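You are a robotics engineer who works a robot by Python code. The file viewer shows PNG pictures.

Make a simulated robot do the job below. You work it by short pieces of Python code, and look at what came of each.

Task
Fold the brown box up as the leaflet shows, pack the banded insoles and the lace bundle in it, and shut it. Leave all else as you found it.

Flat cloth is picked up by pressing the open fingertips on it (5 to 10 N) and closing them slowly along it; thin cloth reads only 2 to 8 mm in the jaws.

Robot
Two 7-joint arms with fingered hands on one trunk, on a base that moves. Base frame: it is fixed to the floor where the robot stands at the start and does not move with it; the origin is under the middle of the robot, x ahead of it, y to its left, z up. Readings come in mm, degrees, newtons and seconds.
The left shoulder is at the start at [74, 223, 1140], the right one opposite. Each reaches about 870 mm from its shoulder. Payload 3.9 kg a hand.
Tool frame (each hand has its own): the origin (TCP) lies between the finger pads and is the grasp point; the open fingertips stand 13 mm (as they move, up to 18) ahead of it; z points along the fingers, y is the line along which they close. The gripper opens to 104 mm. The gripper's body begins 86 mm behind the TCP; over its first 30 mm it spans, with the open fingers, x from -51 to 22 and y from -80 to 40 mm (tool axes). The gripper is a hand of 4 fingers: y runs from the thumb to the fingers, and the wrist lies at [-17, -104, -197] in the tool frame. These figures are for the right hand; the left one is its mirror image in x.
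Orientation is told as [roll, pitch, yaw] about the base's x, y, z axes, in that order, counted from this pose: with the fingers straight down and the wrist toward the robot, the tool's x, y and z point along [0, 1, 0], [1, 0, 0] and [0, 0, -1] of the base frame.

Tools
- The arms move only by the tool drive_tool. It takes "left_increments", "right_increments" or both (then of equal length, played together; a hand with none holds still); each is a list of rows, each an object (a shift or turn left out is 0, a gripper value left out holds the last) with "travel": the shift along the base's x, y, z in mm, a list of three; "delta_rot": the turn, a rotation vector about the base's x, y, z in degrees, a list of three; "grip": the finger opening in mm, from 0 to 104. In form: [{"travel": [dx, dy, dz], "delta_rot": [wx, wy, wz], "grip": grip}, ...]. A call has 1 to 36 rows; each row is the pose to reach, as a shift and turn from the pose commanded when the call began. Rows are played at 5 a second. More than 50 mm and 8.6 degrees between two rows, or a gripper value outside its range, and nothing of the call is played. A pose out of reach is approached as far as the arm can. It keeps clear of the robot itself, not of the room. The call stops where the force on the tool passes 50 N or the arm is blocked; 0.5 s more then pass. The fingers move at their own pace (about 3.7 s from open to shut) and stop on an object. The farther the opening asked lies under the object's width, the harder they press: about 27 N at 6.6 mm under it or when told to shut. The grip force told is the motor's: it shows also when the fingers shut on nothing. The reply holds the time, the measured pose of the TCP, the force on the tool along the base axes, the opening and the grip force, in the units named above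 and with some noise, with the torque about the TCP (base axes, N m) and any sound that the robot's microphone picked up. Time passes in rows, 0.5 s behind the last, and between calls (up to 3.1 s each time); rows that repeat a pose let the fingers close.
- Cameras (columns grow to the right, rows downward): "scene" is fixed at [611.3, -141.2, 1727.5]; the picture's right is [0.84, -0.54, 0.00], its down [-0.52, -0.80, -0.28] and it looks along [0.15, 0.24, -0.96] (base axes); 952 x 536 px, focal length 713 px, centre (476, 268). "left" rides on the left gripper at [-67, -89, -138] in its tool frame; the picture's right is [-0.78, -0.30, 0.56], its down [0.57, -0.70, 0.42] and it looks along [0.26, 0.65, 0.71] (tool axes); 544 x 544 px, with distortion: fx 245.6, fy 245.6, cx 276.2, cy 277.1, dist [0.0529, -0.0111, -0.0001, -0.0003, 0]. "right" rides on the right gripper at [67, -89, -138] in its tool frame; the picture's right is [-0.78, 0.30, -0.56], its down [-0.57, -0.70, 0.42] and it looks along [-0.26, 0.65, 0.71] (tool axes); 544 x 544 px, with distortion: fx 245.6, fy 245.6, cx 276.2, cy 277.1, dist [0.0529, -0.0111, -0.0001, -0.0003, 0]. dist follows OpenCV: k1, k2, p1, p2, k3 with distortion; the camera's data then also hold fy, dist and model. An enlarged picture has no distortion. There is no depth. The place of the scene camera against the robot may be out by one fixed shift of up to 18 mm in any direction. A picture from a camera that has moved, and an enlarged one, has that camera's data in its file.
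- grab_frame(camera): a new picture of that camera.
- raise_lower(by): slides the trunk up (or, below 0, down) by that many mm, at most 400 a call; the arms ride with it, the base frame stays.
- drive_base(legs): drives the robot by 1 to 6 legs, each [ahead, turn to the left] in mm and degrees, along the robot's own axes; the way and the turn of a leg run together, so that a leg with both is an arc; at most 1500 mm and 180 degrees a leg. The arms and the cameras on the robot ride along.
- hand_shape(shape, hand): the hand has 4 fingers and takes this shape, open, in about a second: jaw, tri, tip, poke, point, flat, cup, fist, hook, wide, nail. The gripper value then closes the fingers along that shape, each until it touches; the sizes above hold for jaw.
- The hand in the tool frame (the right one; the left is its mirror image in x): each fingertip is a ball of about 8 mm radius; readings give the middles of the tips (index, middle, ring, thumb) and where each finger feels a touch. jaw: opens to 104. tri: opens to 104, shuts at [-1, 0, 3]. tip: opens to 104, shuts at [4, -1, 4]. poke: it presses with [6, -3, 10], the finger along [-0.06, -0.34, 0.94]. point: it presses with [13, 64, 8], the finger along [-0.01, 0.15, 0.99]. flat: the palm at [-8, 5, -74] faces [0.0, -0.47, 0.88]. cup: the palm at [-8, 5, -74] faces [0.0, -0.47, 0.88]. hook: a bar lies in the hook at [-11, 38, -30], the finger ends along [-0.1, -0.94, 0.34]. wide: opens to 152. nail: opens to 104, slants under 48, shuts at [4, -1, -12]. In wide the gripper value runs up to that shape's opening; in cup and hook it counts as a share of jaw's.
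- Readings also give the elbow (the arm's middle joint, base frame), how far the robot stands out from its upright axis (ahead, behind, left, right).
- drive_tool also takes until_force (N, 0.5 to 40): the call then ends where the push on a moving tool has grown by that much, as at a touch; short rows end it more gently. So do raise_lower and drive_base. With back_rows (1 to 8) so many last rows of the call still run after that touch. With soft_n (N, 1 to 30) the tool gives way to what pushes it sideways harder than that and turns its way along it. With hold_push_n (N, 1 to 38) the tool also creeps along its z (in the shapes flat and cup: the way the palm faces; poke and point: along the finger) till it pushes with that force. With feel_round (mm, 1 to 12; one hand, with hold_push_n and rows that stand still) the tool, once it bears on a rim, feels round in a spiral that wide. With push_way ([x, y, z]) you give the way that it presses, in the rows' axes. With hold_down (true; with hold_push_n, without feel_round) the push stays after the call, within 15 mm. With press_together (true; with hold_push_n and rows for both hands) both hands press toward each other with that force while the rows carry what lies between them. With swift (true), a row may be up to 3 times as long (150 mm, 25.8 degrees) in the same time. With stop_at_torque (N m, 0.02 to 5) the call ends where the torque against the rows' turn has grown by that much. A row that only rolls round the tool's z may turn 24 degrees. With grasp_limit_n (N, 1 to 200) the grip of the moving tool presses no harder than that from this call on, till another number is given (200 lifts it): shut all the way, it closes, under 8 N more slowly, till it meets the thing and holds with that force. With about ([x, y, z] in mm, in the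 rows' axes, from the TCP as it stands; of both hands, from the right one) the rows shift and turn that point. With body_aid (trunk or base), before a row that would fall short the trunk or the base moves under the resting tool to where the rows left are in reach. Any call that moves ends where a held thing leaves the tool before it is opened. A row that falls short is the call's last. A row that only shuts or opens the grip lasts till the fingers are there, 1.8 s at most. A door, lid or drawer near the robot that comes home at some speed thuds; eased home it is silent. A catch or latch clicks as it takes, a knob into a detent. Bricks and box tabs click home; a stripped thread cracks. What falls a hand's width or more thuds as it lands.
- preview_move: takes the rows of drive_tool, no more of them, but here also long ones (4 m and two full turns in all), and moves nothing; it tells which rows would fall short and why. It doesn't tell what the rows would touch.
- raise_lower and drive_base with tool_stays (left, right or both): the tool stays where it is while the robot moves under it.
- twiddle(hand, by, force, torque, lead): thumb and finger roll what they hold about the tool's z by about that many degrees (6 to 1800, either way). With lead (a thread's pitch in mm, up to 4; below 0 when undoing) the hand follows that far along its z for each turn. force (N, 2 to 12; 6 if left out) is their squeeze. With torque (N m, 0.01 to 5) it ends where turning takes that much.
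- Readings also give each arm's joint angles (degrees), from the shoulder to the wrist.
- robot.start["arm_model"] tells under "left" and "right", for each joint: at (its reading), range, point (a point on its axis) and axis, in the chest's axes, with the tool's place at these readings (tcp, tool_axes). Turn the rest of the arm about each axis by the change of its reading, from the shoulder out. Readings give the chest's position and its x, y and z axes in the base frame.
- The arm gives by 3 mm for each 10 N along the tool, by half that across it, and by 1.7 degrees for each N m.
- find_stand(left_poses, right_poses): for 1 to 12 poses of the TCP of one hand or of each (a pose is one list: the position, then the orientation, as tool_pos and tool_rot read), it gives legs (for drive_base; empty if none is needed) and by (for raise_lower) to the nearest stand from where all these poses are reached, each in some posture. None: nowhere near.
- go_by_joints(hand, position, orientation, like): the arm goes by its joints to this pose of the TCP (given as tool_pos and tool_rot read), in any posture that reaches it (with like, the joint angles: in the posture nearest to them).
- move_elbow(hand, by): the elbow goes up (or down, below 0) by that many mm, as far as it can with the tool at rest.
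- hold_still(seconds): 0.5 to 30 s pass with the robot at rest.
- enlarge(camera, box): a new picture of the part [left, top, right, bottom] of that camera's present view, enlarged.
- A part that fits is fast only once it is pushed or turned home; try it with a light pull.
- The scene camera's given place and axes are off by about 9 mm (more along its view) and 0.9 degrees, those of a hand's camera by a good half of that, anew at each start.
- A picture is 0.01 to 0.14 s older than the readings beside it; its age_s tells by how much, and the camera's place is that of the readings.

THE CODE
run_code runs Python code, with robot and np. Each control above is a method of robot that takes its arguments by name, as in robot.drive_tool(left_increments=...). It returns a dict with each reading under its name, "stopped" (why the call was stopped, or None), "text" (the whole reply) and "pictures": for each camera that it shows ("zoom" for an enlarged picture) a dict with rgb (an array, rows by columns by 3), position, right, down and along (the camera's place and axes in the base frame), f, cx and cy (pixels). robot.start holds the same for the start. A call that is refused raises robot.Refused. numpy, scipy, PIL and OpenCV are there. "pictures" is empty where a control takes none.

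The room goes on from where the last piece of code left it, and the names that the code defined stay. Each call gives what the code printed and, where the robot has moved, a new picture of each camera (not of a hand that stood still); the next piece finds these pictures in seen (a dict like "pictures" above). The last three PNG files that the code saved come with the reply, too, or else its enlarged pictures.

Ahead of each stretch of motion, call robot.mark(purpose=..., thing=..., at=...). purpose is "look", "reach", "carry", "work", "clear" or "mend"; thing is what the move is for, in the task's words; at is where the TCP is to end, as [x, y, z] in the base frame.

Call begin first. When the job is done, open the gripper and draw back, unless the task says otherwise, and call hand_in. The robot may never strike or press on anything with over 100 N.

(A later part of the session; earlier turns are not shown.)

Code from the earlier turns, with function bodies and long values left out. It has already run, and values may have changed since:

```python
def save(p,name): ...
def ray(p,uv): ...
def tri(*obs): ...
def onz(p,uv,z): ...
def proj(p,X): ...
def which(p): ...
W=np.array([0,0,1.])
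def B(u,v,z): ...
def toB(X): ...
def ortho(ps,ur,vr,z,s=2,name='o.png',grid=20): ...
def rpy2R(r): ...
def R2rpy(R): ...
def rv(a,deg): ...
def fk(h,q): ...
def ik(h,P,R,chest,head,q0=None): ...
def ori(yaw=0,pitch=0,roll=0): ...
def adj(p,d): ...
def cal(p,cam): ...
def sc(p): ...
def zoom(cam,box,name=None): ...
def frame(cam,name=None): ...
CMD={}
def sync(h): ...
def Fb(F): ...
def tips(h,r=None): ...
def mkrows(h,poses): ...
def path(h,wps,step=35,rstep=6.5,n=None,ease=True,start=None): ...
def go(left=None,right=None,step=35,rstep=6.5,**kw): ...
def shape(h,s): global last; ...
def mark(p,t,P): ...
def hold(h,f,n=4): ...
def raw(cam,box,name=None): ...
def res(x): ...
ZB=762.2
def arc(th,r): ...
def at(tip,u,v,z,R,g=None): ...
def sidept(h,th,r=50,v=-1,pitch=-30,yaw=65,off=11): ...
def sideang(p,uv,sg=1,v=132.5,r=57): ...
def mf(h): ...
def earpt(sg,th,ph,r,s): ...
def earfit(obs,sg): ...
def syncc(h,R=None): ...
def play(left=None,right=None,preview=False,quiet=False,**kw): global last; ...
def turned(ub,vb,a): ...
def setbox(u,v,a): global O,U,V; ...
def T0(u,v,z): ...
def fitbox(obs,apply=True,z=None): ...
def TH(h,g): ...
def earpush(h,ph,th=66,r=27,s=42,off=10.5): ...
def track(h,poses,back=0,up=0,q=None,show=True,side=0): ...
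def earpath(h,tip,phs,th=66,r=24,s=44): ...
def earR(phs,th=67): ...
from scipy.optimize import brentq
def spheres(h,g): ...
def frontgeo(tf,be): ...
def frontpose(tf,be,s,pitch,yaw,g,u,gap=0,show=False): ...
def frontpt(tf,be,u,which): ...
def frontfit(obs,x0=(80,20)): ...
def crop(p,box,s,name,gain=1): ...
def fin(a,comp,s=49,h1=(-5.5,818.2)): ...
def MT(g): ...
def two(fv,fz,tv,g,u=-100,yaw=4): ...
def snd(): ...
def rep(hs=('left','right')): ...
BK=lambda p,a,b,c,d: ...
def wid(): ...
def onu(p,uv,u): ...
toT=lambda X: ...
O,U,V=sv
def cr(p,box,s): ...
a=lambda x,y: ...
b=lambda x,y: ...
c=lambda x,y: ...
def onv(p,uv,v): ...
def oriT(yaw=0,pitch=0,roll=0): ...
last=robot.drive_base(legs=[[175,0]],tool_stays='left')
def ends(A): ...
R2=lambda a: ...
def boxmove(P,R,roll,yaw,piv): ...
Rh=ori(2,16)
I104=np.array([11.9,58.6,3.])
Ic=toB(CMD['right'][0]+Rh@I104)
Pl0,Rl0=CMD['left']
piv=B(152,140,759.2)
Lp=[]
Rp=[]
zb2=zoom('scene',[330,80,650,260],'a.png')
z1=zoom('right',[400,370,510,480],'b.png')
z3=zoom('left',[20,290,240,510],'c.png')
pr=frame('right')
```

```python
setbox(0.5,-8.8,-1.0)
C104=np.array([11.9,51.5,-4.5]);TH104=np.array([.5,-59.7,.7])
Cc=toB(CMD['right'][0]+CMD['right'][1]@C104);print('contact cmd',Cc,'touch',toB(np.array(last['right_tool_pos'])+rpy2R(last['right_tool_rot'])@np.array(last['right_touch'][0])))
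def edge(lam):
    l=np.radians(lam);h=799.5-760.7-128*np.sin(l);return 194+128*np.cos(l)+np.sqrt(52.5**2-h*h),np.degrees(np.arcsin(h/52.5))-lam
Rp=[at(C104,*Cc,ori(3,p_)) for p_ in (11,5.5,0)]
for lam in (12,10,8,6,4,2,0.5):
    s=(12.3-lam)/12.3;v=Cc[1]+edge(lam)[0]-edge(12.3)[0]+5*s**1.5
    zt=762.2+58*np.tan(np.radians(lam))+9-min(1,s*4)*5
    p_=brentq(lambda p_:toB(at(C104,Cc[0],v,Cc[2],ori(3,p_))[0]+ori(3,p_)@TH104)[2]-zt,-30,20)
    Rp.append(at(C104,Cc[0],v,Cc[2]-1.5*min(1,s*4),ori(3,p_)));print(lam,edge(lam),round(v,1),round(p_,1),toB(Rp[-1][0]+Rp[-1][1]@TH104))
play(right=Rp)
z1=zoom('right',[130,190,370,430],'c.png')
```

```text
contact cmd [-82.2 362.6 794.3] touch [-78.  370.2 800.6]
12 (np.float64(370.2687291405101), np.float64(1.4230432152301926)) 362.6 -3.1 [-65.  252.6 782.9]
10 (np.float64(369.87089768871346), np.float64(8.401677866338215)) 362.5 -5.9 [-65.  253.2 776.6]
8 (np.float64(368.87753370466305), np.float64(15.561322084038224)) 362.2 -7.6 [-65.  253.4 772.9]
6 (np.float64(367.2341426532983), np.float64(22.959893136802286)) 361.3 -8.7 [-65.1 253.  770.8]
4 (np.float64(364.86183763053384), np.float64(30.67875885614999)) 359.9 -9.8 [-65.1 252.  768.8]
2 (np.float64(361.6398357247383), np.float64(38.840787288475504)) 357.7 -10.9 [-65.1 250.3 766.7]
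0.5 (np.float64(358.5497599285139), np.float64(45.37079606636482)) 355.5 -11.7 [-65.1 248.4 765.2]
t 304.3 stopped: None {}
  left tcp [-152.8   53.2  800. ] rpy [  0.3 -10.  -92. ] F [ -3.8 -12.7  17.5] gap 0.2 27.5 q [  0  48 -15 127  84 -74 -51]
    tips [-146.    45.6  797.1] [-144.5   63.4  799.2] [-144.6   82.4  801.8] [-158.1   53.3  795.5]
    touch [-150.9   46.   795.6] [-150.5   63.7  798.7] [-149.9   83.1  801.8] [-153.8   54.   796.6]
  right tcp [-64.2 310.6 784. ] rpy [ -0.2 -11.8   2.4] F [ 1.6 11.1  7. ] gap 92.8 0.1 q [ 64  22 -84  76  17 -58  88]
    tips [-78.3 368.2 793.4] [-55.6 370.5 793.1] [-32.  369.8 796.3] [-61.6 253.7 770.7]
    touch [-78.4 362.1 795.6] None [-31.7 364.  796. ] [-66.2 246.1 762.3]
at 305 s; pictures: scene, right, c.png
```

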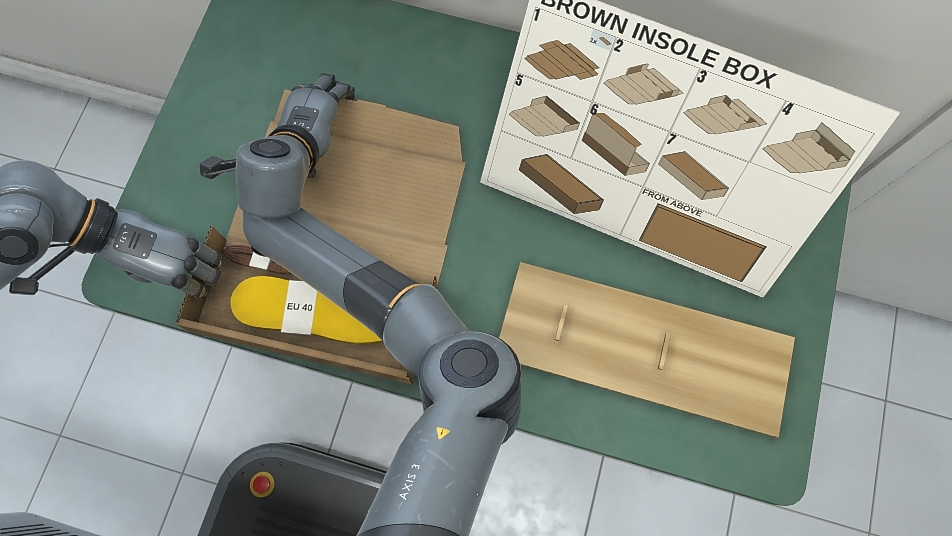

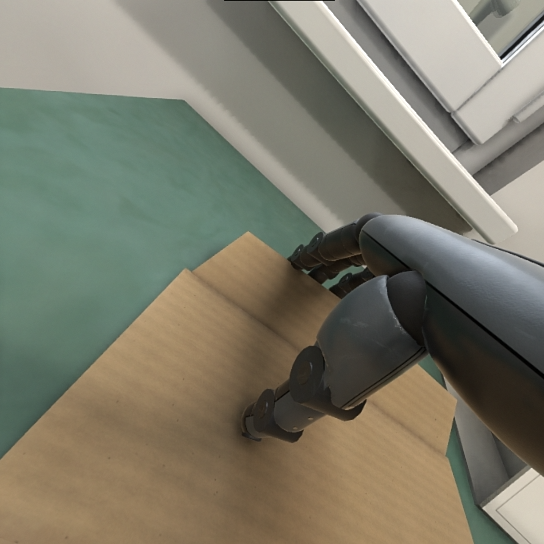

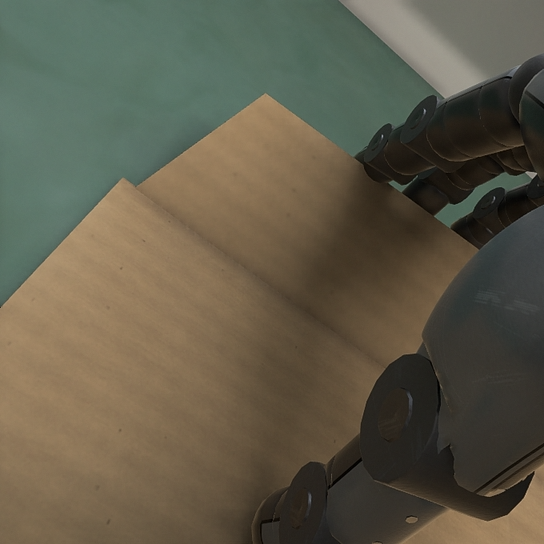

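```python
Ic=toB(CMD['right'][0]+CMD['right'][1]@I104);print('index cmd',Ic)
def tk(th,r,n,p_,u=-80):
    t=np.radians(th);return at(I104,u,322+r*np.cos(t)+n*np.sin(t),760.7-1+r*np.sin(t)-n*np.cos(t),ori(2,p_))
ths=np.arange(48,147,7.)
Rp=[tk(th,np.interp(th,[41,65,90,120,146],[50.5,49,45,41,38]),np.interp(th,[41,65,90,120,146],[2,5.5,7,6.5,6]),np.interp(th,[41,80,146],[-11.7,2,3])) for th in ths]
print([toB(P_+R_@I104).round(1) for P_,R_,_ in Rp[:3]])
mark('work','tuck flap of the brown box',Rp[-1][0])
play(right=Rp)
z1=zoom('right',[130,190,400,460],'c.png');z3=zoom('left',[20,290,240,510],'b.png')
```

```text
index cmd [-82.6 364.  786.9]
[array([-80. , 357.7, 794.9]), array([-80. , 353.8, 798. ]), array([-80. , 349.6, 800.8])]
t 309.9 stopped: None {}
  left tcp [-153.4   53.4  798.3] rpy [  0.2 -10.  -91.9] F [ -3.8 -10.9  17.2] gap 0.2 27.0 q [  0  48 -15 127  84 -74 -51]
    tips [-146.7   45.8  795.4] [-145.2   63.6  797.5] [-145.3   82.6  800.1] [-158.7   53.5  793.8]
    touch [-151.7   45.5  795.2] [-150.5   63.8  797.6] [-151.    83.4  800.2] [-153.6   53.1  795.5]
  right tcp [-65.7 235.7 796.5] rpy [0.2 2.5 2. ] F [0.3 4.2 2.2] gap 92.3 0.1 q [ 64  26 -80  91  33 -71  82]
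    tips [-78.9 287.9 790.3] [-56.7 295.9 790.5] [-33.2 296.8 793.7] [-64.9 175.2 797.8]
    touch [-79.4 284.5 785.1] None None None
at 312 s; pictures: scene, right, c.png, b.png
```

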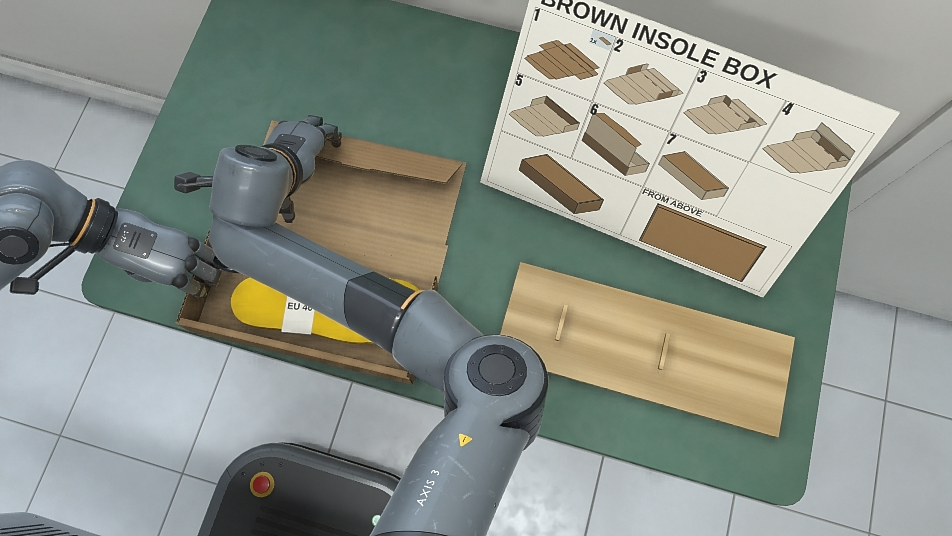

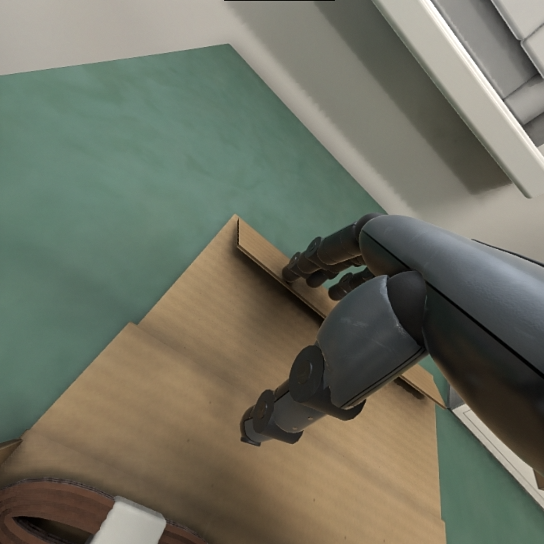

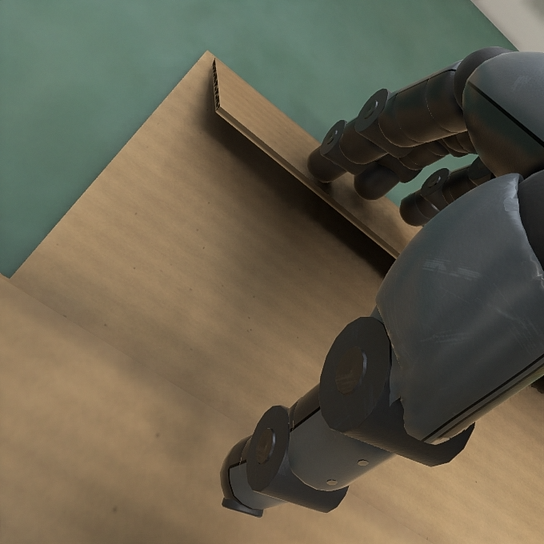

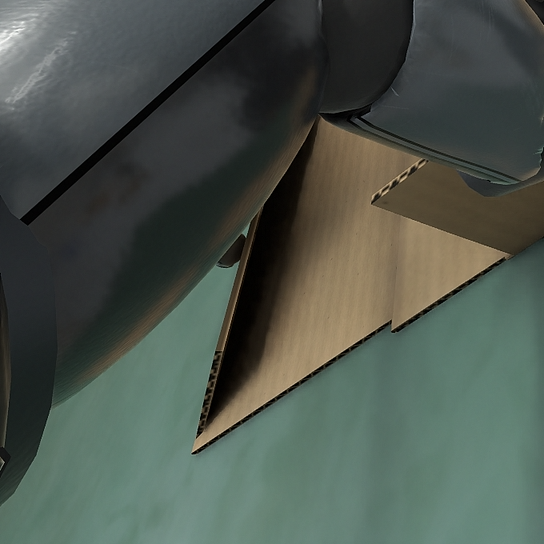

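```python
A,e=tri((z1,(219,107)),(z3,(214,351)));H,e2=tri((z1,(208,50)),(z3,(192,451)))
print(toB(A),e,toB(H),e2);d=toB(A)-toB(H)+[0,0,1.5];print(np.degrees(np.arctan2(d[2],d[1]))+1.7,np.hypot(d[1],d[2]))
print(last['right_fingertips'],last['right_touch'])
```

```text
[-125.7  280.7  784.4] [0.8 0.8] [-144.   323.4  762.3] [0.4 0.4]
152.83298527403196 48.76086198393871
[[11.4, 52.9, 3.9], [-11.1, 60.1, 3.3], [-34.6, 60.1, 0.1], [1.2, -60.5, 1.3]] [[12.0, 49.7, 9.3], None, None, None]
at 312 s; pictures: none, as the robot has not moved
```

```python
def IG(g): return np.array([7.5+4.5*g/104,8+g/2*.98,3.8])
w=[tk(128,42,14,3),tk(100,47,17,6,-74),at(IG(85),-62,356,806,ori(1,15),85),at(IG(54),-52,352,786,ori(0,24),54)]
mark('reach','lid of the brown box',w[-1][0])
go(right=w,step=14,rstep=4)
z1=zoom('right',[110,130,400,420],'c.png');z3=zoom('left',[20,290,240,510],'b.png');zb2=zoom('scene',[330,80,650,260],'a.png')
print(last['right_fingertips'])
```

```text
t 316.2 stopped: None {}
  left tcp [-152.9   54.5  798.5] rpy [  0.4 -10.  -91.9] F [-2.1 -6.5 16.4] gap 0.2 27.3 q [  1  48 -15 127  84 -74 -51]
    tips [-146.1   47.   795.6] [-144.7   64.7  797.7] [-144.    83.3  800.5] [-158.2   54.6  794. ]
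    touch [-150.1   47.5  795.2] [-149.6   65.1  797. ] [-149.5   84.2  799.8] [-153.1   55.5  795.9]
  right tcp [-41.4 321.7 804.9] rpy [-0.1 24.1  0.2] F [ 0.4 -0.1  0.2] gap 52.3 0.1 q [ 80   0 -71  28  70 -70  40]
    tips [-51.2 351.  786.8] [-30.8 351.7 787.2] [ -8.4 354.2 791. ] [-41.8 289.6 815.9]
[[9.7, 34.2, 4.5], [-10.7, 34.6, 3.9], [-33.1, 35.3, -0.5], [0.5, -33.8, 3.1]]
at 316 s; pictures: scene, right, c.png, b.png, a.png
```

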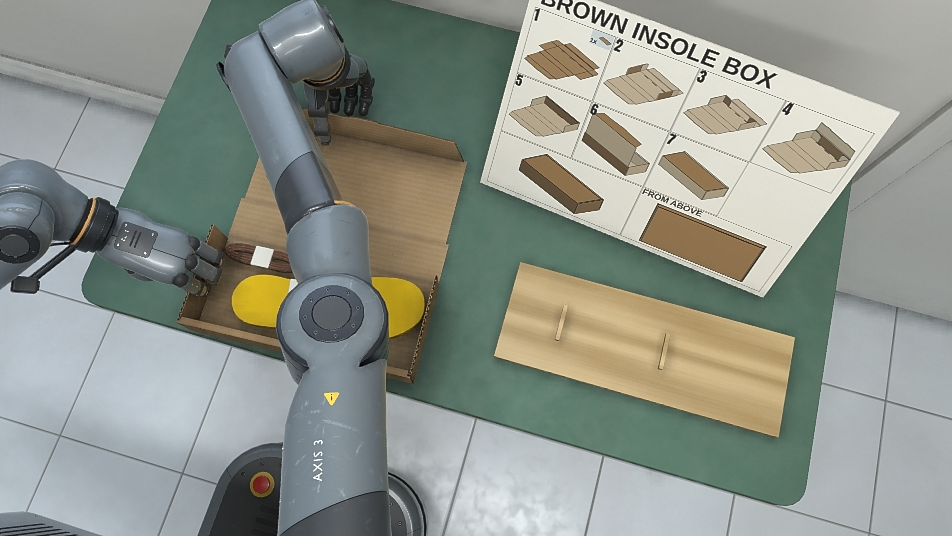

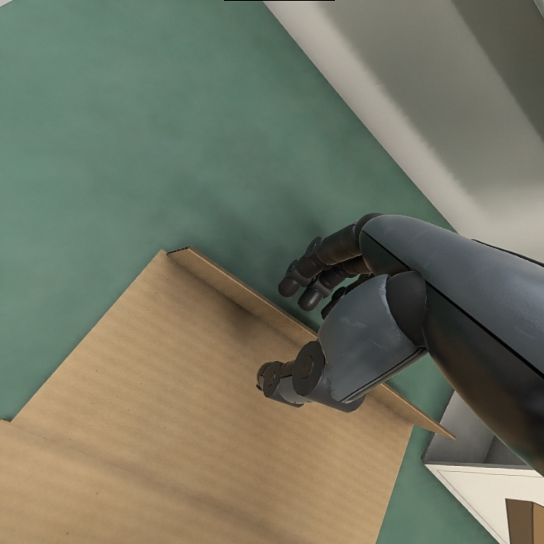

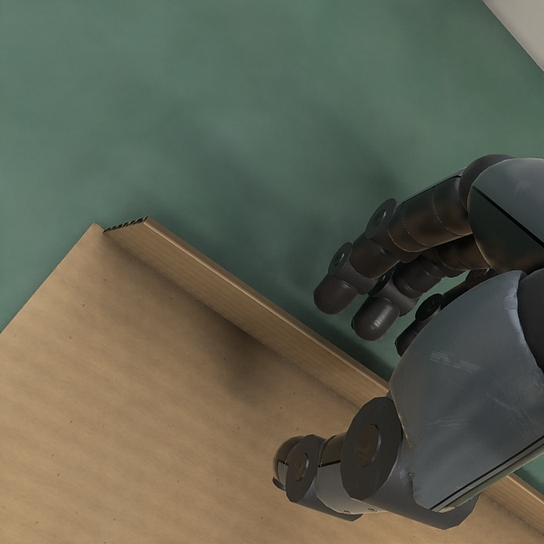

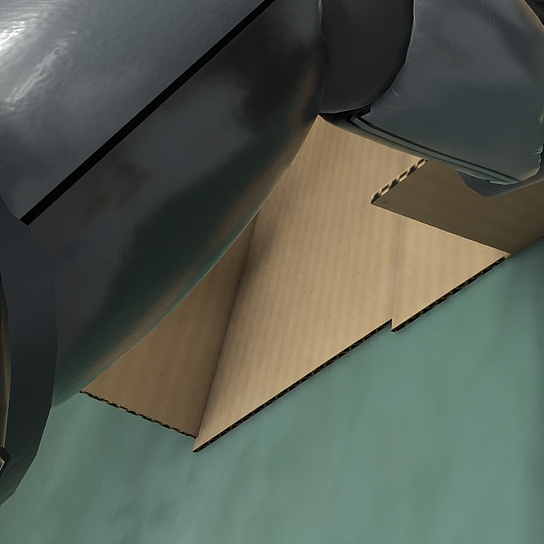

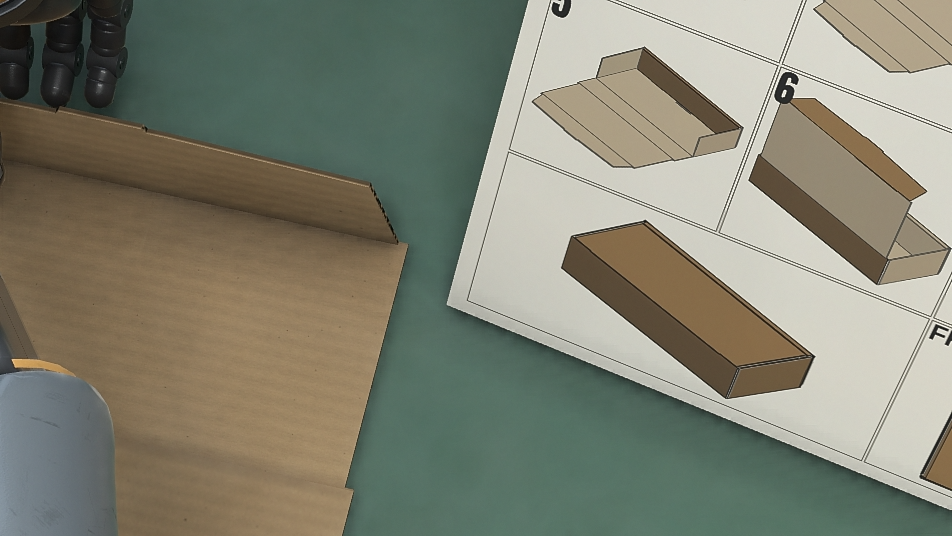

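```python
pr=frame('right')
A,e=tri((z1,(145,220)),(z3,(81,391)));H,e2=tri((z1,(94,222.5)),(z3,(194,449)))
print(toB(A),e,toB(H),e2)
A,e=tri((pr,(455.5,438.5)),(zb2,(370,185)));H,e2=tri((pr,(413.5,424)),(zb2,(408,244)))
print(toB(A),e,toB(H),e2,toB(onz(zb2,(354,490),ZB)))
print(toT(B(-152,-3.5,760)),toT(B(152,-3.5,760)))
Pm=np.array(last['right_tool_pos']);Rm=rpy2R(last['right_tool_rot'])
for nm,uv,x in (('tip',(331,297),9.7),('DIP',(339,260),20),('PIP',(381,217),22),('thIP',(300,465),10),('thMP',(367,441),12)):
    o,d=ray(z1,uv);o=Rm.T@(o-Pm);d=Rm.T@d;print(nm,o+d*(x-o[0])/d[0])
```

```text
[-125.7  328.1  810.2] [0.3 0.3] [-143.5  325.3  761.4] [0.3 0.3]
[130.6 324.6 813.8] [0.8 0.8] [149.  321.7 764. ] [0.6 0.6] [152.4 194.1 762.2]
[-119. -130.  760.] [ 184.5 -113.8  760. ]
tip [ 9.7 34.4  4.4]
DIP [ 20.   36.4 -13.4]
PIP [ 22.   39.9 -39. ]
thIP [ 10.  -41.1 -16.7]
thMP [ 12.  -40.7 -48. ]
at 316 s; pictures: none, as the robot has not moved
```

```python
I54=np.array([9.7,34.2,4.5]);Rh=ori(0,25)
syncc('left');print(toB(CMD['left'][0]))
Pl0=B(-152.9,55.5,798.5);Rl0=ori(-92,-10);piv=B(154,140,759.2)
wl=[(Pl0,Rl0,None),(boxmove(Pl0,Rl0,4,0,piv)[0]+V*3,boxmove(Pl0,Rl0,4,0,piv)[1],None),(boxmove(Pl0,Rl0,7.5,0,piv)[0]+V*8,boxmove(Pl0,Rl0,7.5,0,piv)[1],None)]
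wr=[at(I54,-50,350,771.5,Rh)]
go(left=wl,right=wr,step=9,rstep=2,preview=True)
go(left=wl,right=wr,step=9,rstep=2)
z1=zoom('right',[110,130,400,420],'c.png');z3=zoom('left',[20,290,240,510],'b.png');zb2=zoom('scene',[330,80,650,260],'a.png')
```

```text
[-153.4   56.8  790.3]
preview: ['every row is in reach']
t 318.3 stopped: None {}
  left tcp [-145.9   62.7  838.5] rpy [ -0.4  -2.3 -91.7] F [ 0.3 -0.3 -1.7] gap 0.2 27.0 q [  9  50 -18 131  81 -80 -39]
    tips [-139.6   55.2  834. ] [-137.9   72.9  836.5] [-138.3   92.3  839.2] [-151.8   62.7  834.8]
    touch [-142.9   54.9  834.1] [-143.    74.2  836.9] [-143.    92.1  839.7] [-146.9   62.1  835. ]
  right tcp [-39.9 320.5 789.9] rpy [-0.3 24.7  0.1] F [-0.8 -0.2 -0.7] gap 53.5 0.1 q [ 83  -2 -86  21  87 -65  38]
    tips [-49.6 349.7 771.5] [-29.2 350.4 771.9] [ -6.9 352.9 775.8] [-40.4 287.6 801.9]
at 318 s; pictures: scene, right, left, c.png, b.png, a.png
```

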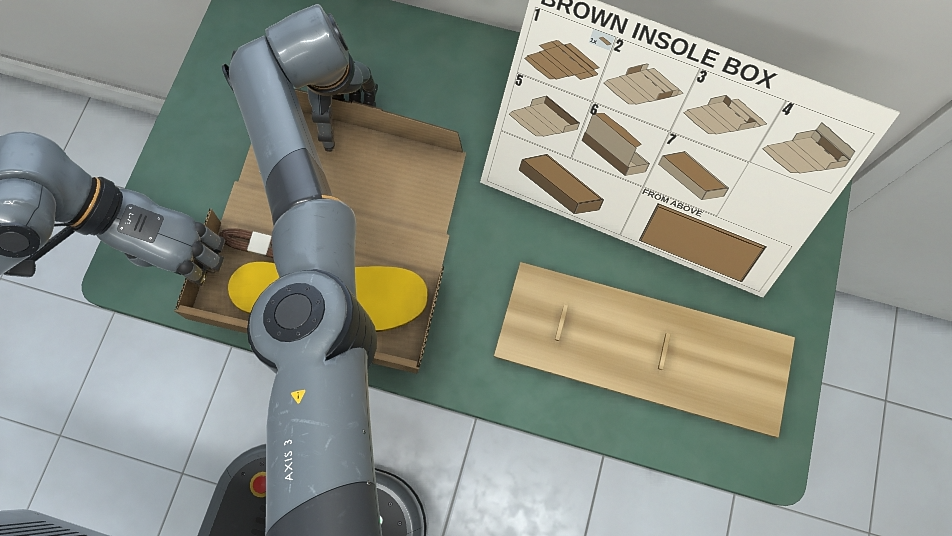

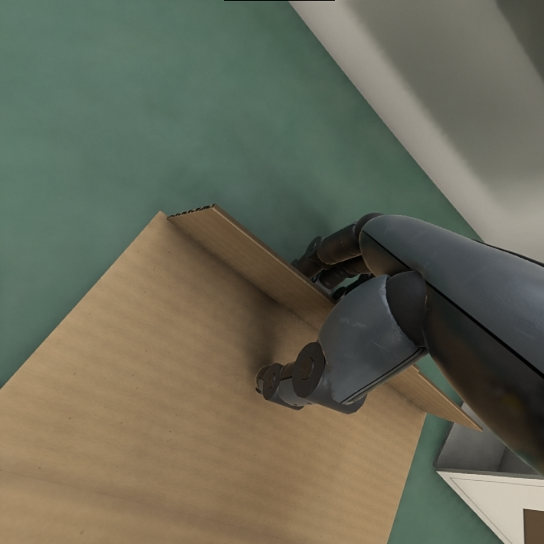

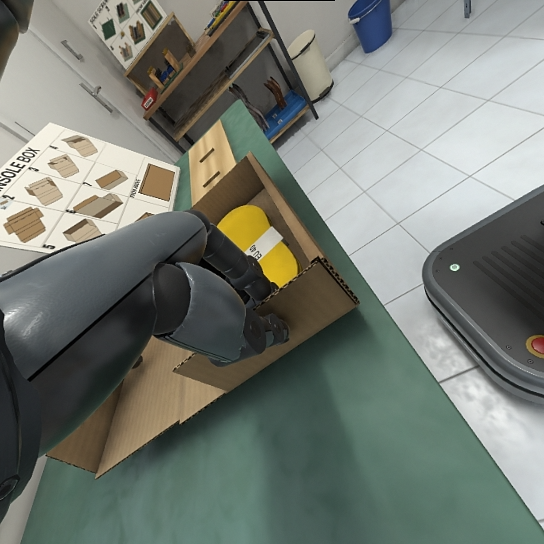

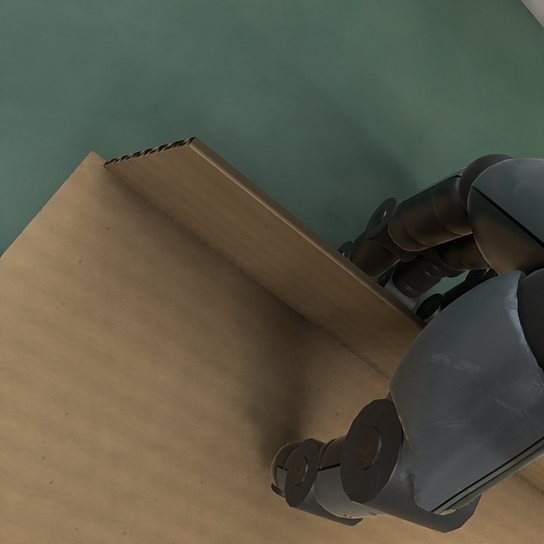

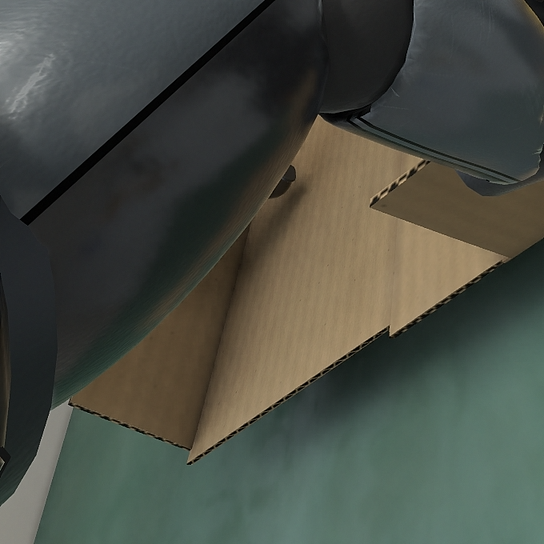

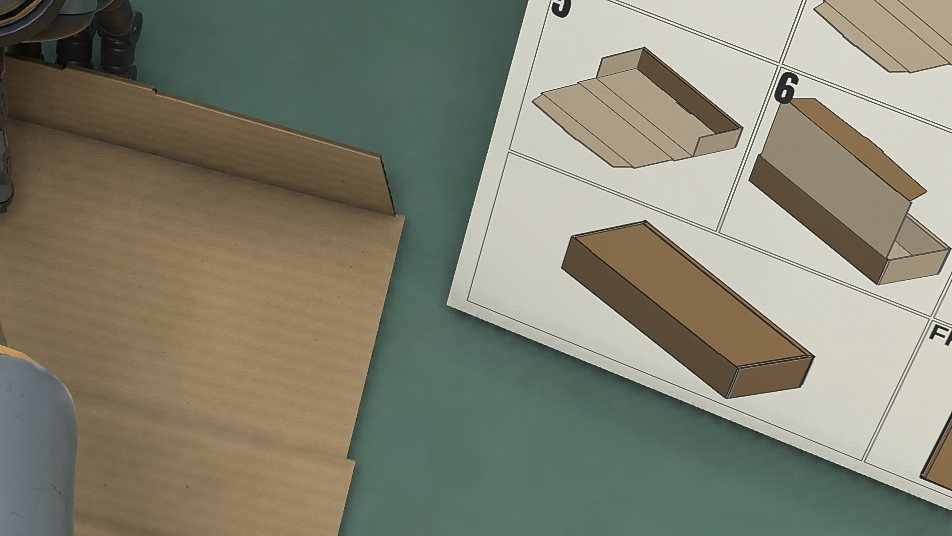

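```python
pr=frame('right')
H,e2=tri((z1,(93,150.5)),(z3,(188,461)));print(toB(H),e2)
H,e2=tri((pr,(426.5,413)),(zb2,(405,216)));print(toB(H),e2,toB(onz(zb2,(355.5,460.5),ZB)))
play(right=[at(I54,-50,v,770.5,Rh) for v in np.arange(347,325,-3)],until_force=2.5)
print(toB(CMD['right'][0]+Rh@I54))
z1=zoom('right',[110,130,400,420],'c.png');z3=zoom('left',[20,290,240,510],'b.png');zb2=zoom('scene',[330,80,650,260],'a.png')
```

```text
[-145.8  335.5  797.8] [1.4 1.4]
[144.3 335.2 764.9] [0.5 0.5] [149.7 208.4 762.2]
t 320.5 stopped: None {}
  left tcp [-145.7   62.9  838.2] rpy [ -0.5  -2.3 -91.8] F [ 0.  -1.3 -0.6] gap 0.2 27.2 q [  9  50 -18 131  81 -80 -39]
    tips [-139.4   55.4  833.7] [-137.7   73.1  836.2] [-138.    92.5  838.8] [-151.6   63.   834.5]
    touch [-143.8   55.7  833.9] [-143.9   73.3  836.3] [-143.2   92.8  838. ] [-146.6   63.3  834.8]
  right tcp [-39.9 298.  789.2] rpy [-0.3 24.8  0.2] F [ 0.1  1.1 -0.3] gap 53.4 0.0 q [ 80  12 -86  50  80 -66  52]
    tips [-49.7 327.1 770.7] [-29.3 327.9 771.2] [ -6.9 330.4 775. ] [-40.3 265.2 801.3]
    touch None None [ -5.7 332.2 782.7] None
[-50.  326.  770.5]
at 321 s; pictures: scene, right, c.png, b.png, a.png
```

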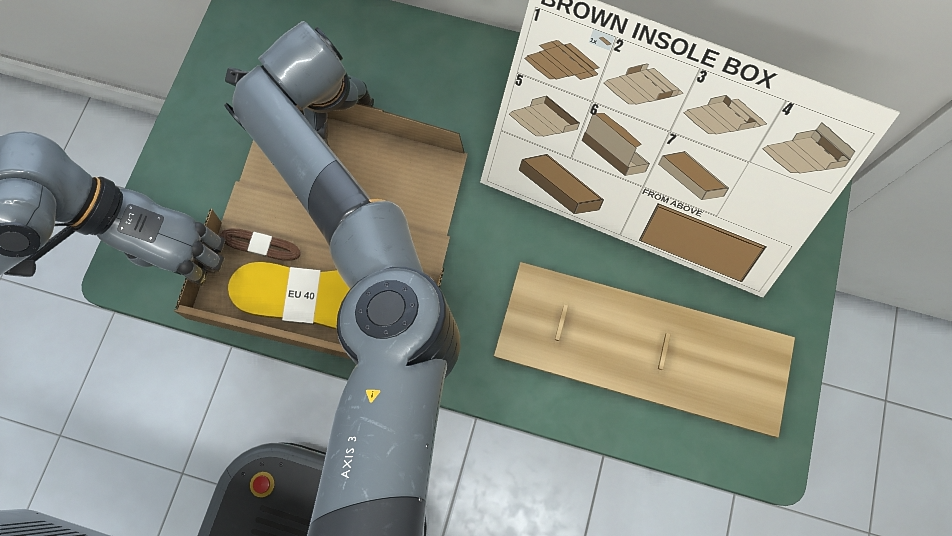

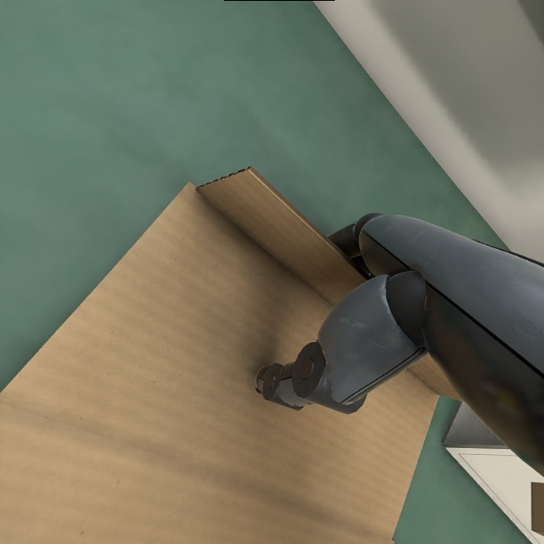

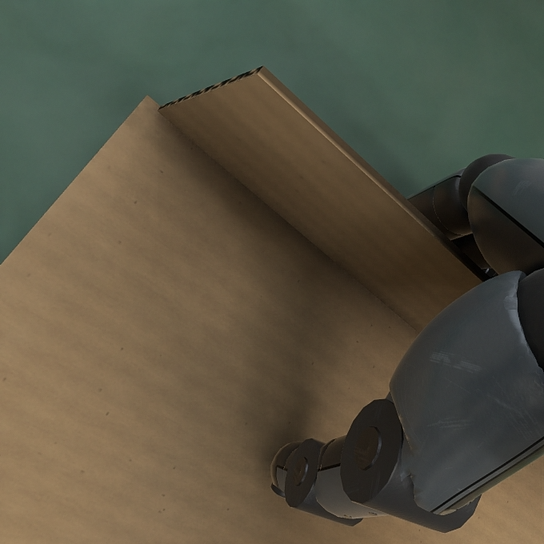

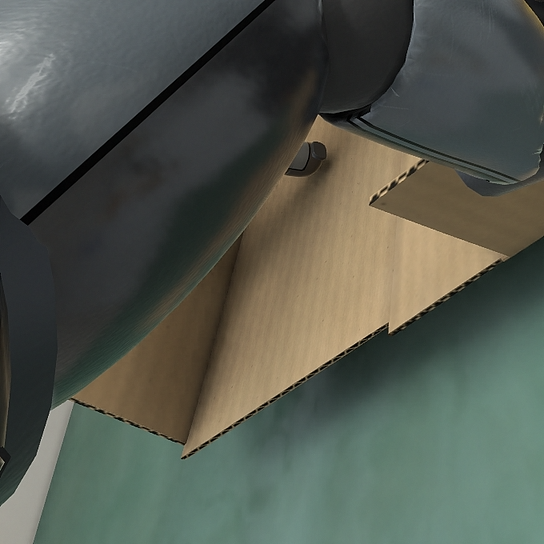

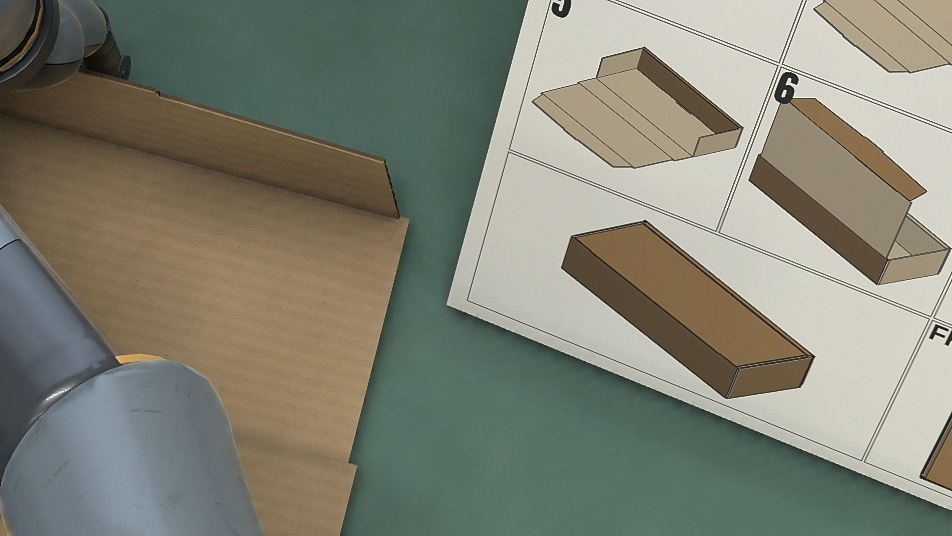

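```python
setbox(0,12.3,-0.3)
def IG(g): return np.array([7.3+4.6*g/104,7.9+g/2*.975,4.5-1.5*max(0,g-54)/50])
def chain(t1,t2,s,n):
    a,b=np.radians(t1),np.radians(t1+t2);return 135+59*np.cos(a)+s*np.cos(b)+n*np.sin(b),760.7+59*np.sin(a)+s*np.sin(b)-n*np.cos(b)
def lidpose(t1,t2,s,n,p_,g,u,yaw=0): return at(IG(g),u,*chain(t1,t2,s,n),ori(yaw,p_),g)
Pl1,Rl1=CMD['left'];piv=B(152,140,759.2)
Lp=[boxmove(Pl1,Rl1,-7.5*s,0,piv) for s in (.15,.4,.65,.87,1)];Lp+=[(Lp[-1][0]-W*d,Lp[-1][1],None) for d in (4,7)]
ph=[7,8,9.5,11.5,14,17,21,26,32,38,45,52,59,66,73,79,84,88,90]
Rp=[lidpose(t,0,np.interp(t,[6,20,45,90],[120,119,114,107]),np.interp(t,[6,30],[10,9]),np.interp(t,[30,90],[25,10]),np.interp(t,[26,66],[54,86]),np.interp(t,[0,90],[-50,-50])) for t in ph]
print(toB(Lp[-1][0]),toB(Rp[0][0]),toB(CMD['right'][0]))
play(left=Lp,right=Rp,preview=True)
fut=[lidpose(90,t,104,9,p_,g,-50) for t,p_,g in ((15,8,60),(22,6,36),(45,-8,36),(65,-22,32),(78,-22,50),(90,-15,70))]
track('right',Rp[::3]+fut);
play(right=Rp+fut,preview=True)
```

```text
[-153.2   50.4  791.7] [-40.3 284.7 791.2] [-41.8 284.4 789. ]
preview: ['every row is in reach']
   [ 80  12 -86  50  80 -66  53] 0.0 elbow [ 168.  -11. 1098.] wrist [ -24.  273. 1013.]
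   [ 81  14 -85  53  80 -68  54] 0.0 elbow [ 176.   -9. 1106.] wrist [ -24.  271. 1028.]
   [ 83  19 -84  60  80 -70  57] 0.0 elbow [ 194.   -6. 1122.] wrist [ -24.  264. 1056.]
   [ 86  29 -83  79  78 -74  66] 0.0 elbow [ 238.   -8. 1149.] wrist [ -23.  224. 1102.]
   [ 87  39 -81 102  73 -77  80] 0.0 elbow [ 286.  -21. 1173.] wrist [ -22.  147. 1139.]
   [ 87  46 -81 119  66 -80  91] 0.0 elbow [ 314.  -33. 1183.] wrist [ -22.   69. 1153.]
   [ 87  48 -82 127  62 -82  98] 0.0 elbow [ 323.  -37. 1184.] wrist [ -22.   27. 1151.]
   [ 86  48 -84 131  58 -83 101] 0.0 elbow [ 324.  -38. 1180.] wrist [ -23.    4. 1141.]
   [ 86  47 -85 131  55 -84 103] 0.0 elbow [ 323.  -37. 1177.] wrist [ -24.   -4. 1133.]
   [ 83  44 -97 140  30 -93 118] 0.0 elbow [ 314.  -32. 1152.] wrist [ -24.  -89. 1081.]
   [  80   35 -112  138    8 -104  129] 0.0 elbow [ 280.  -21. 1119.] wrist [ -24. -149. 1010.]
   [  78   31 -116  137    4 -106  131] 0.0 elbow [ 271.  -21. 1100.] wrist [ -24. -167.  985.]
   [  76   33 -115  137    8 -102  130] 0.0 elbow [ 278.  -25. 1093.] wrist [ -23. -162.  984.]
preview: ['every row is in reach']
at 321 s; pictures: scene
```

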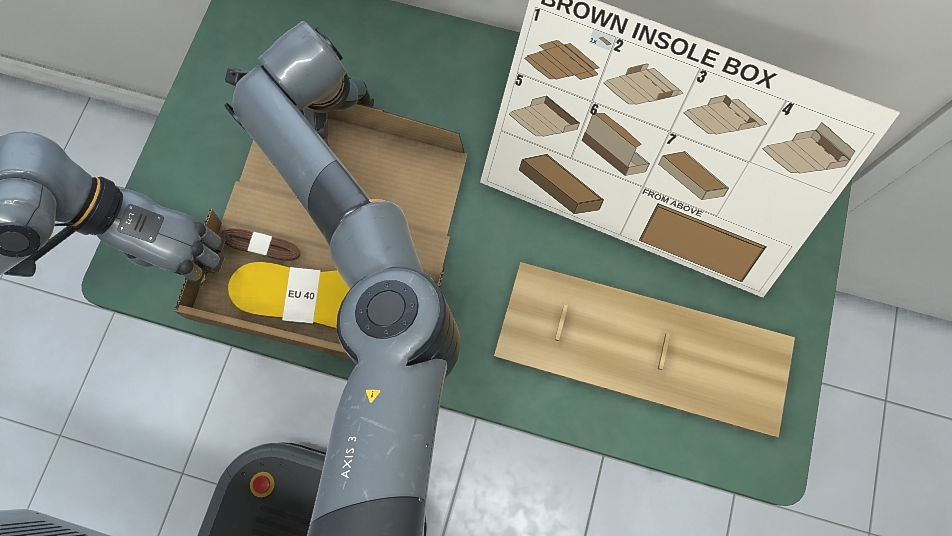

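```python
mark('work','back wall and lid of the brown box',Rp[-1][0])
play(left=Lp,right=Rp)
zb=zoom('scene',[150,190,470,400],'b.png')
```

```text
t 324.8 stopped: None {}
  left tcp [-152.5   51.5  798.1] rpy [  0.2  -9.8 -91.7] F [-0.6  0.4 14. ] gap 0.2 27.0 q [  3  48 -16 125  85 -75 -51]
    tips [-144.5   44.2  794.2] [-143.5   62.2  797. ] [-143.4   80.6  798.9] [-157.8   51.7  794.8]
    touch [-149.2   45.1  795.2] [-149.3   63.1  796.5] [-148.2   81.1  799.8] [-153.3   51.8  794.4]
  right tcp [-38.7  94.7 938.4] rpy [ 0.1 10.   0.1] F [0.3 1.8 0. ] gap 86.7 0.1 q [ 88  48 -82 127  63 -82  98]
    tips [-49.5 143.4 925.8] [-27.5 142.5 926. ] [ -4.3 145.4 929. ] [-38.6  43.2 944.2]
    touch [-49.4 136.3 926.1] [-28.  136.2 925.3] None None
at 325 s; pictures: scene, right, left, b.png
```

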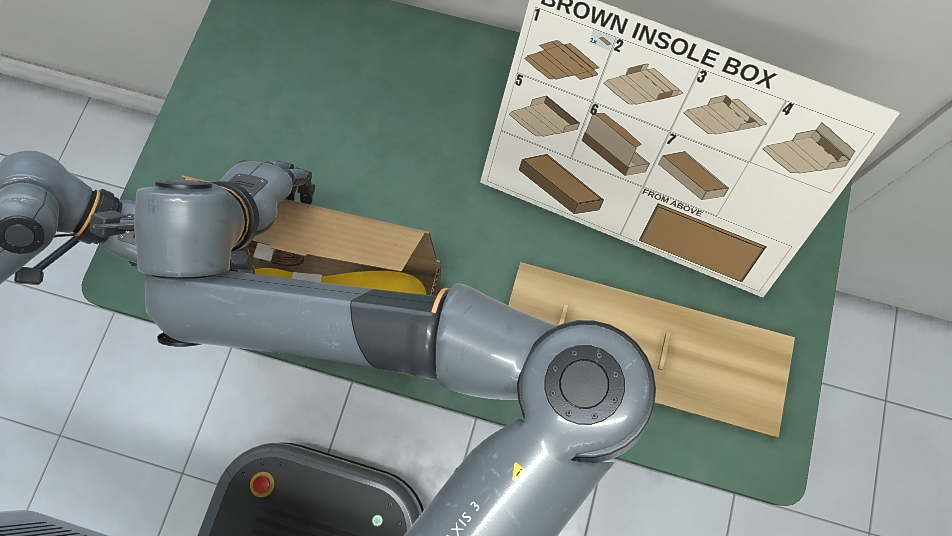

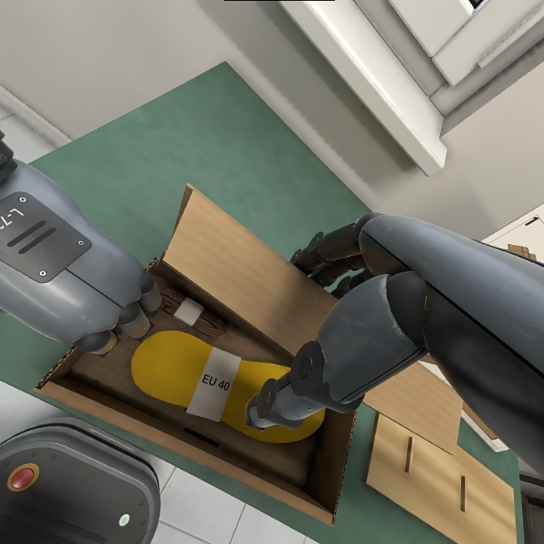

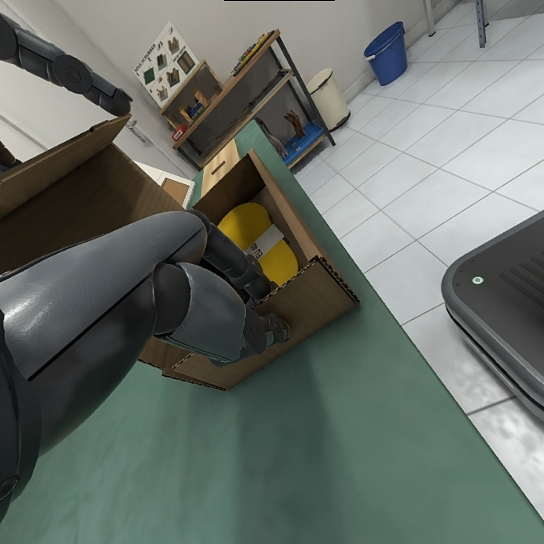

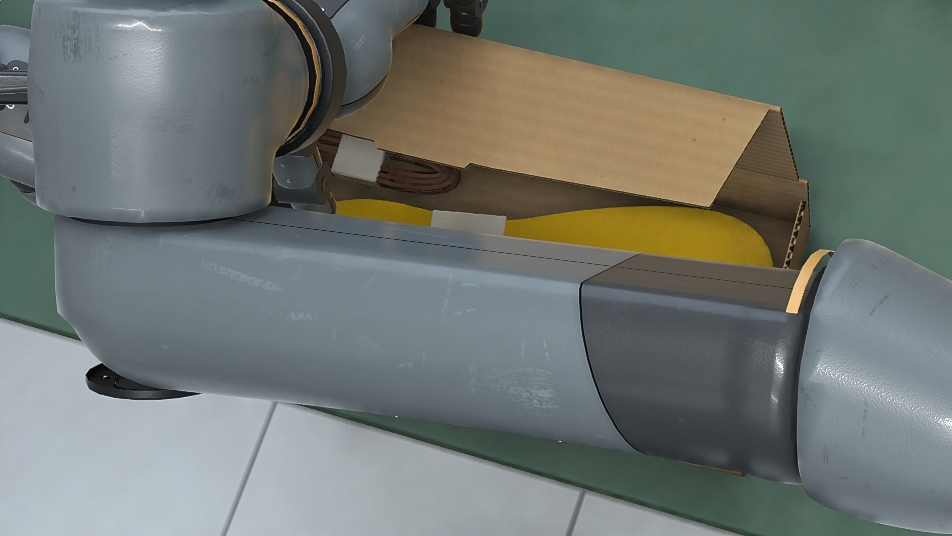

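```python
z1=zoom('right',[10,300,170,460],'a.png');z2=zoom('right',[270,380,430,540],'c.png')
def TG(g): return np.array([.6,-(7.5+g/2*.99),3.2-2.3*max(0,g-54)/50])
def lidco(P,R,g,t1,t2):
    X=toB(P+R@TG(g))[1:]-chain(t1,0,0,0);b=np.radians(t1+t2);x,y=X@[np.cos(b),np.sin(b)]-128,X@[np.sin(b),-np.cos(b)]
    d=np.hypot(x,y);return round(np.sqrt(d*d-9**2),1),round(np.degrees(np.arctan2(-y,x)+np.arcsin(9/d)),1)
S=[(84,7,14,83),(85,7.5,20,78),(86,8,26,72),(87,8.5,30,65),(88,9,32,58),(89,9.5,32,51),(89.5,10.5,31,45)]
Rp=[lidpose(t1,t2,107,8,p_,g,-50) for t1,t2,p_,g in S]
for (t1,t2,p_,g),r in zip(S,Rp): print(t1+t2,lidco(*r,t1,t2))
S2=[(90,12,24,37),(90,16,13,27),(90,45,-16,27),(90,65,-36,27),(90,71,-40,27)]
fut=[lidpose(t1,t2,105,8,p_,g,-50) for t1,t2,p_,g in S2]
for (t1,t2,p_,g),r in zip(S2,fut): print(t1+t2,lidco(*r,t1,t2))
track('right',Rp[::2]+fut);play(right=Rp+fut,preview=True)
```

```text
91 (np.float64(84.9), np.float64(92.2))
92.5 (np.float64(77.5), np.float64(85.0))
94 (np.float64(69.3), np.float64(77.8))
95.5 (np.float64(60.9), np.float64(73.2))
97 (np.float64(53.1), np.float64(71.2))
98.5 (np.float64(45.9), np.float64(72.3))
100.0 (np.float64(39.9), np.float64(74.9))
102 (np.float64(33.0), np.float64(90.9))
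106 (np.float64(26.6), np.float64(111.8))
135 (np.float64(26.6), np.float64(111.8))
155 (np.float64(26.6), np.float64(111.8))
161 (np.float64(25.7), np.float64(109.9))
   [ 88  47 -81 124  69 -82  94] 0.0 elbow [ 319.  -37. 1188.] wrist [ -22.   47. 1158.]
   [ 88  45 -76 114  83 -84  85] 0.0 elbow [ 307.  -31. 1185.] wrist [ -23.   95. 1172.]
   [ 87  42 -75 109  89 -86  81] 0.0 elbow [ 298.  -27. 1181.] wrist [ -23.  119. 1172.]
   [ 87  43 -75 110  88 -86  82] 0.0 elbow [ 299.  -28. 1180.] wrist [ -24.  113. 1168.]
   [ 87  45 -77 116  80 -83  87] 0.0 elbow [ 309.  -32. 1180.] wrist [ -24.   84. 1161.]
   [ 86  47 -81 125  65 -82  96] 0.0 elbow [ 319.  -36. 1177.] wrist [ -25.   37. 1147.]
   [  82   42 -102  140   19  -97  120] 0.0 elbow [ 306.  -30. 1138.] wrist [ -25. -110. 1058.]
   [  70   31 -115  131  -15 -113  123] 0.0 elbow [ 277.  -36. 1056.] wrist [ -25. -177.  960.]
   [  61   30 -114  127  -26 -113  118] 0.0 elbow [ 285.  -57. 1015.] wrist [ -25. -187.  935.]
preview: ['every row is in reach']
at 325 s; pictures: scene, a.png, c.png
```

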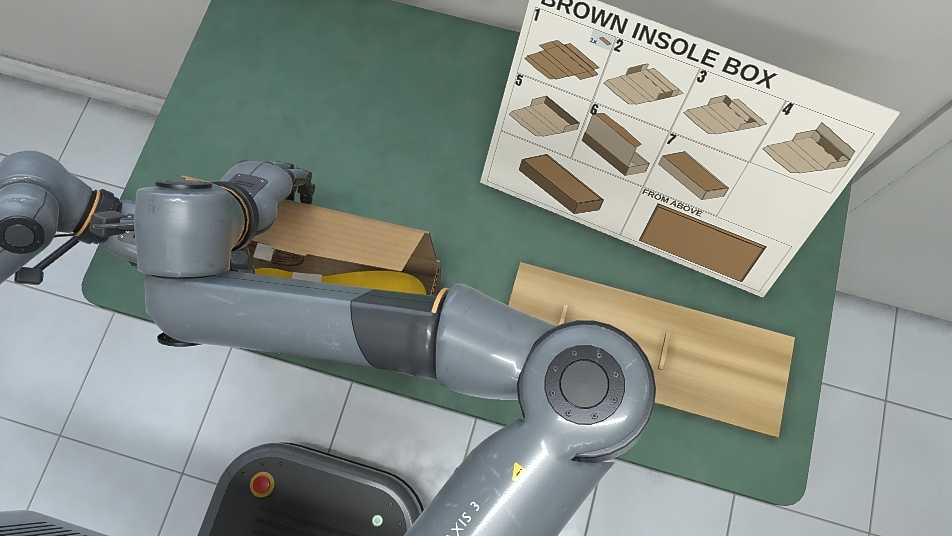

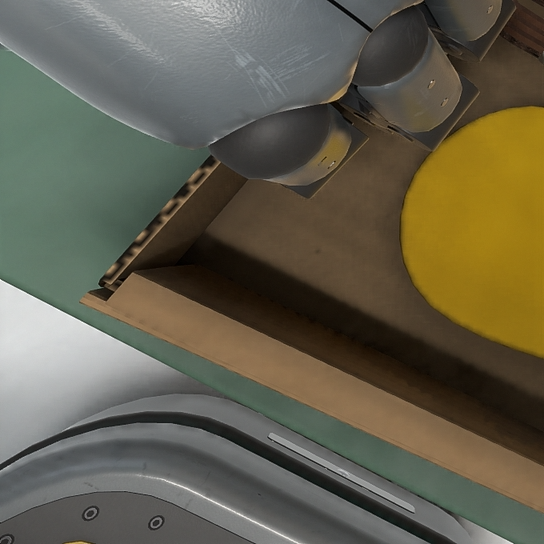

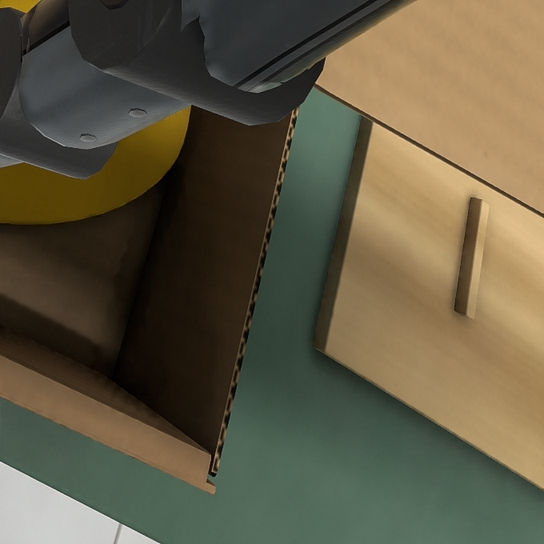

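```python
FC=lambda p,a,q,b:[(p,a,(-151.5,-3,819.5)),(q,b,(151.5,-3,819.5))]
fitbox(FC(z1,(80,301),z2,(215,492)))
print(toB(onz(z1,(133,271),820.5)),toB(onz(z2,(212,456),820.5)))
S=[(84,7,14,83),(85,7.5,19,78),(86,8,24,72),(87,8.5,27,65),(88,9,28,58),(89,9.5,28,51),(89.5,10.5,27.5,45)]
Rp=[lidpose(t1,t2,107,8,p_,g,-50) for t1,t2,p_,g in S]
for (t1,t2,p_,g),r in zip(S,Rp): print(t1+t2,lidco(*r,t1,t2))
mark('work','lid of the brown box',Rp[-1][0])
play(right=Rp)
print(last['right_fingertips'])
z3=zoom('left',[0,30,260,290],'b.png')
```

```text
box shift [ 0.3 -3. ] turn -0.29 res [2.5 2.5]
[-149.7    5.9  820.5] [148.6   5.  820.5]
91 (np.float64(84.9), np.float64(92.2))
92.5 (np.float64(77.8), np.float64(86.1))
94 (np.float64(69.9), np.float64(80.1))
95.5 (np.float64(61.7), np.float64(76.8))
97 (np.float64(54.2), np.float64(76.2))
98.5 (np.float64(47.0), np.float64(77.4))
100.0 (np.float64(40.8), np.float64(79.5))
t 326.7 stopped: None {}
  left tcp [-153.1   53.7  798.1] rpy [  0.2  -9.8 -91.5] F [-0.1  1.8 14.4] gap 0.2 26.1 q [  3  48 -16 125  85 -74 -51]
    tips [-145.1   46.5  794.2] [-144.2   64.4  797. ] [-144.2   82.8  798.9] [-158.4   53.9  794.8]
    touch [-150.3   46.3  795.3] [-150.9   64.9  796.7] [-149.9   83.3  799.7] [-153.2   53.7  795.5]
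  right tcp [-39.5  99.4 944.3] rpy [ 0.1 27.7  0. ] F [ 0.   1.5 -0.6] gap 47.5 4.9 q [ 88  44 -77 114  85 -84  85]
    tips [-50.2 126.9 925.4] [-28.3 129.4 926. ] [ -7.7 127.  930.3] [-39.5  74.7 955. ]
    touch [-50.  120.6 924.8] None [ -7.6 119.8 928.7] None
[[10.7, 33.1, 4.0], [-11.2, 35.0, 2.3], [-31.8, 30.9, -0.5], [0.0, -26.9, 2.0]]
at 327 s; pictures: scene, right, b.png
```

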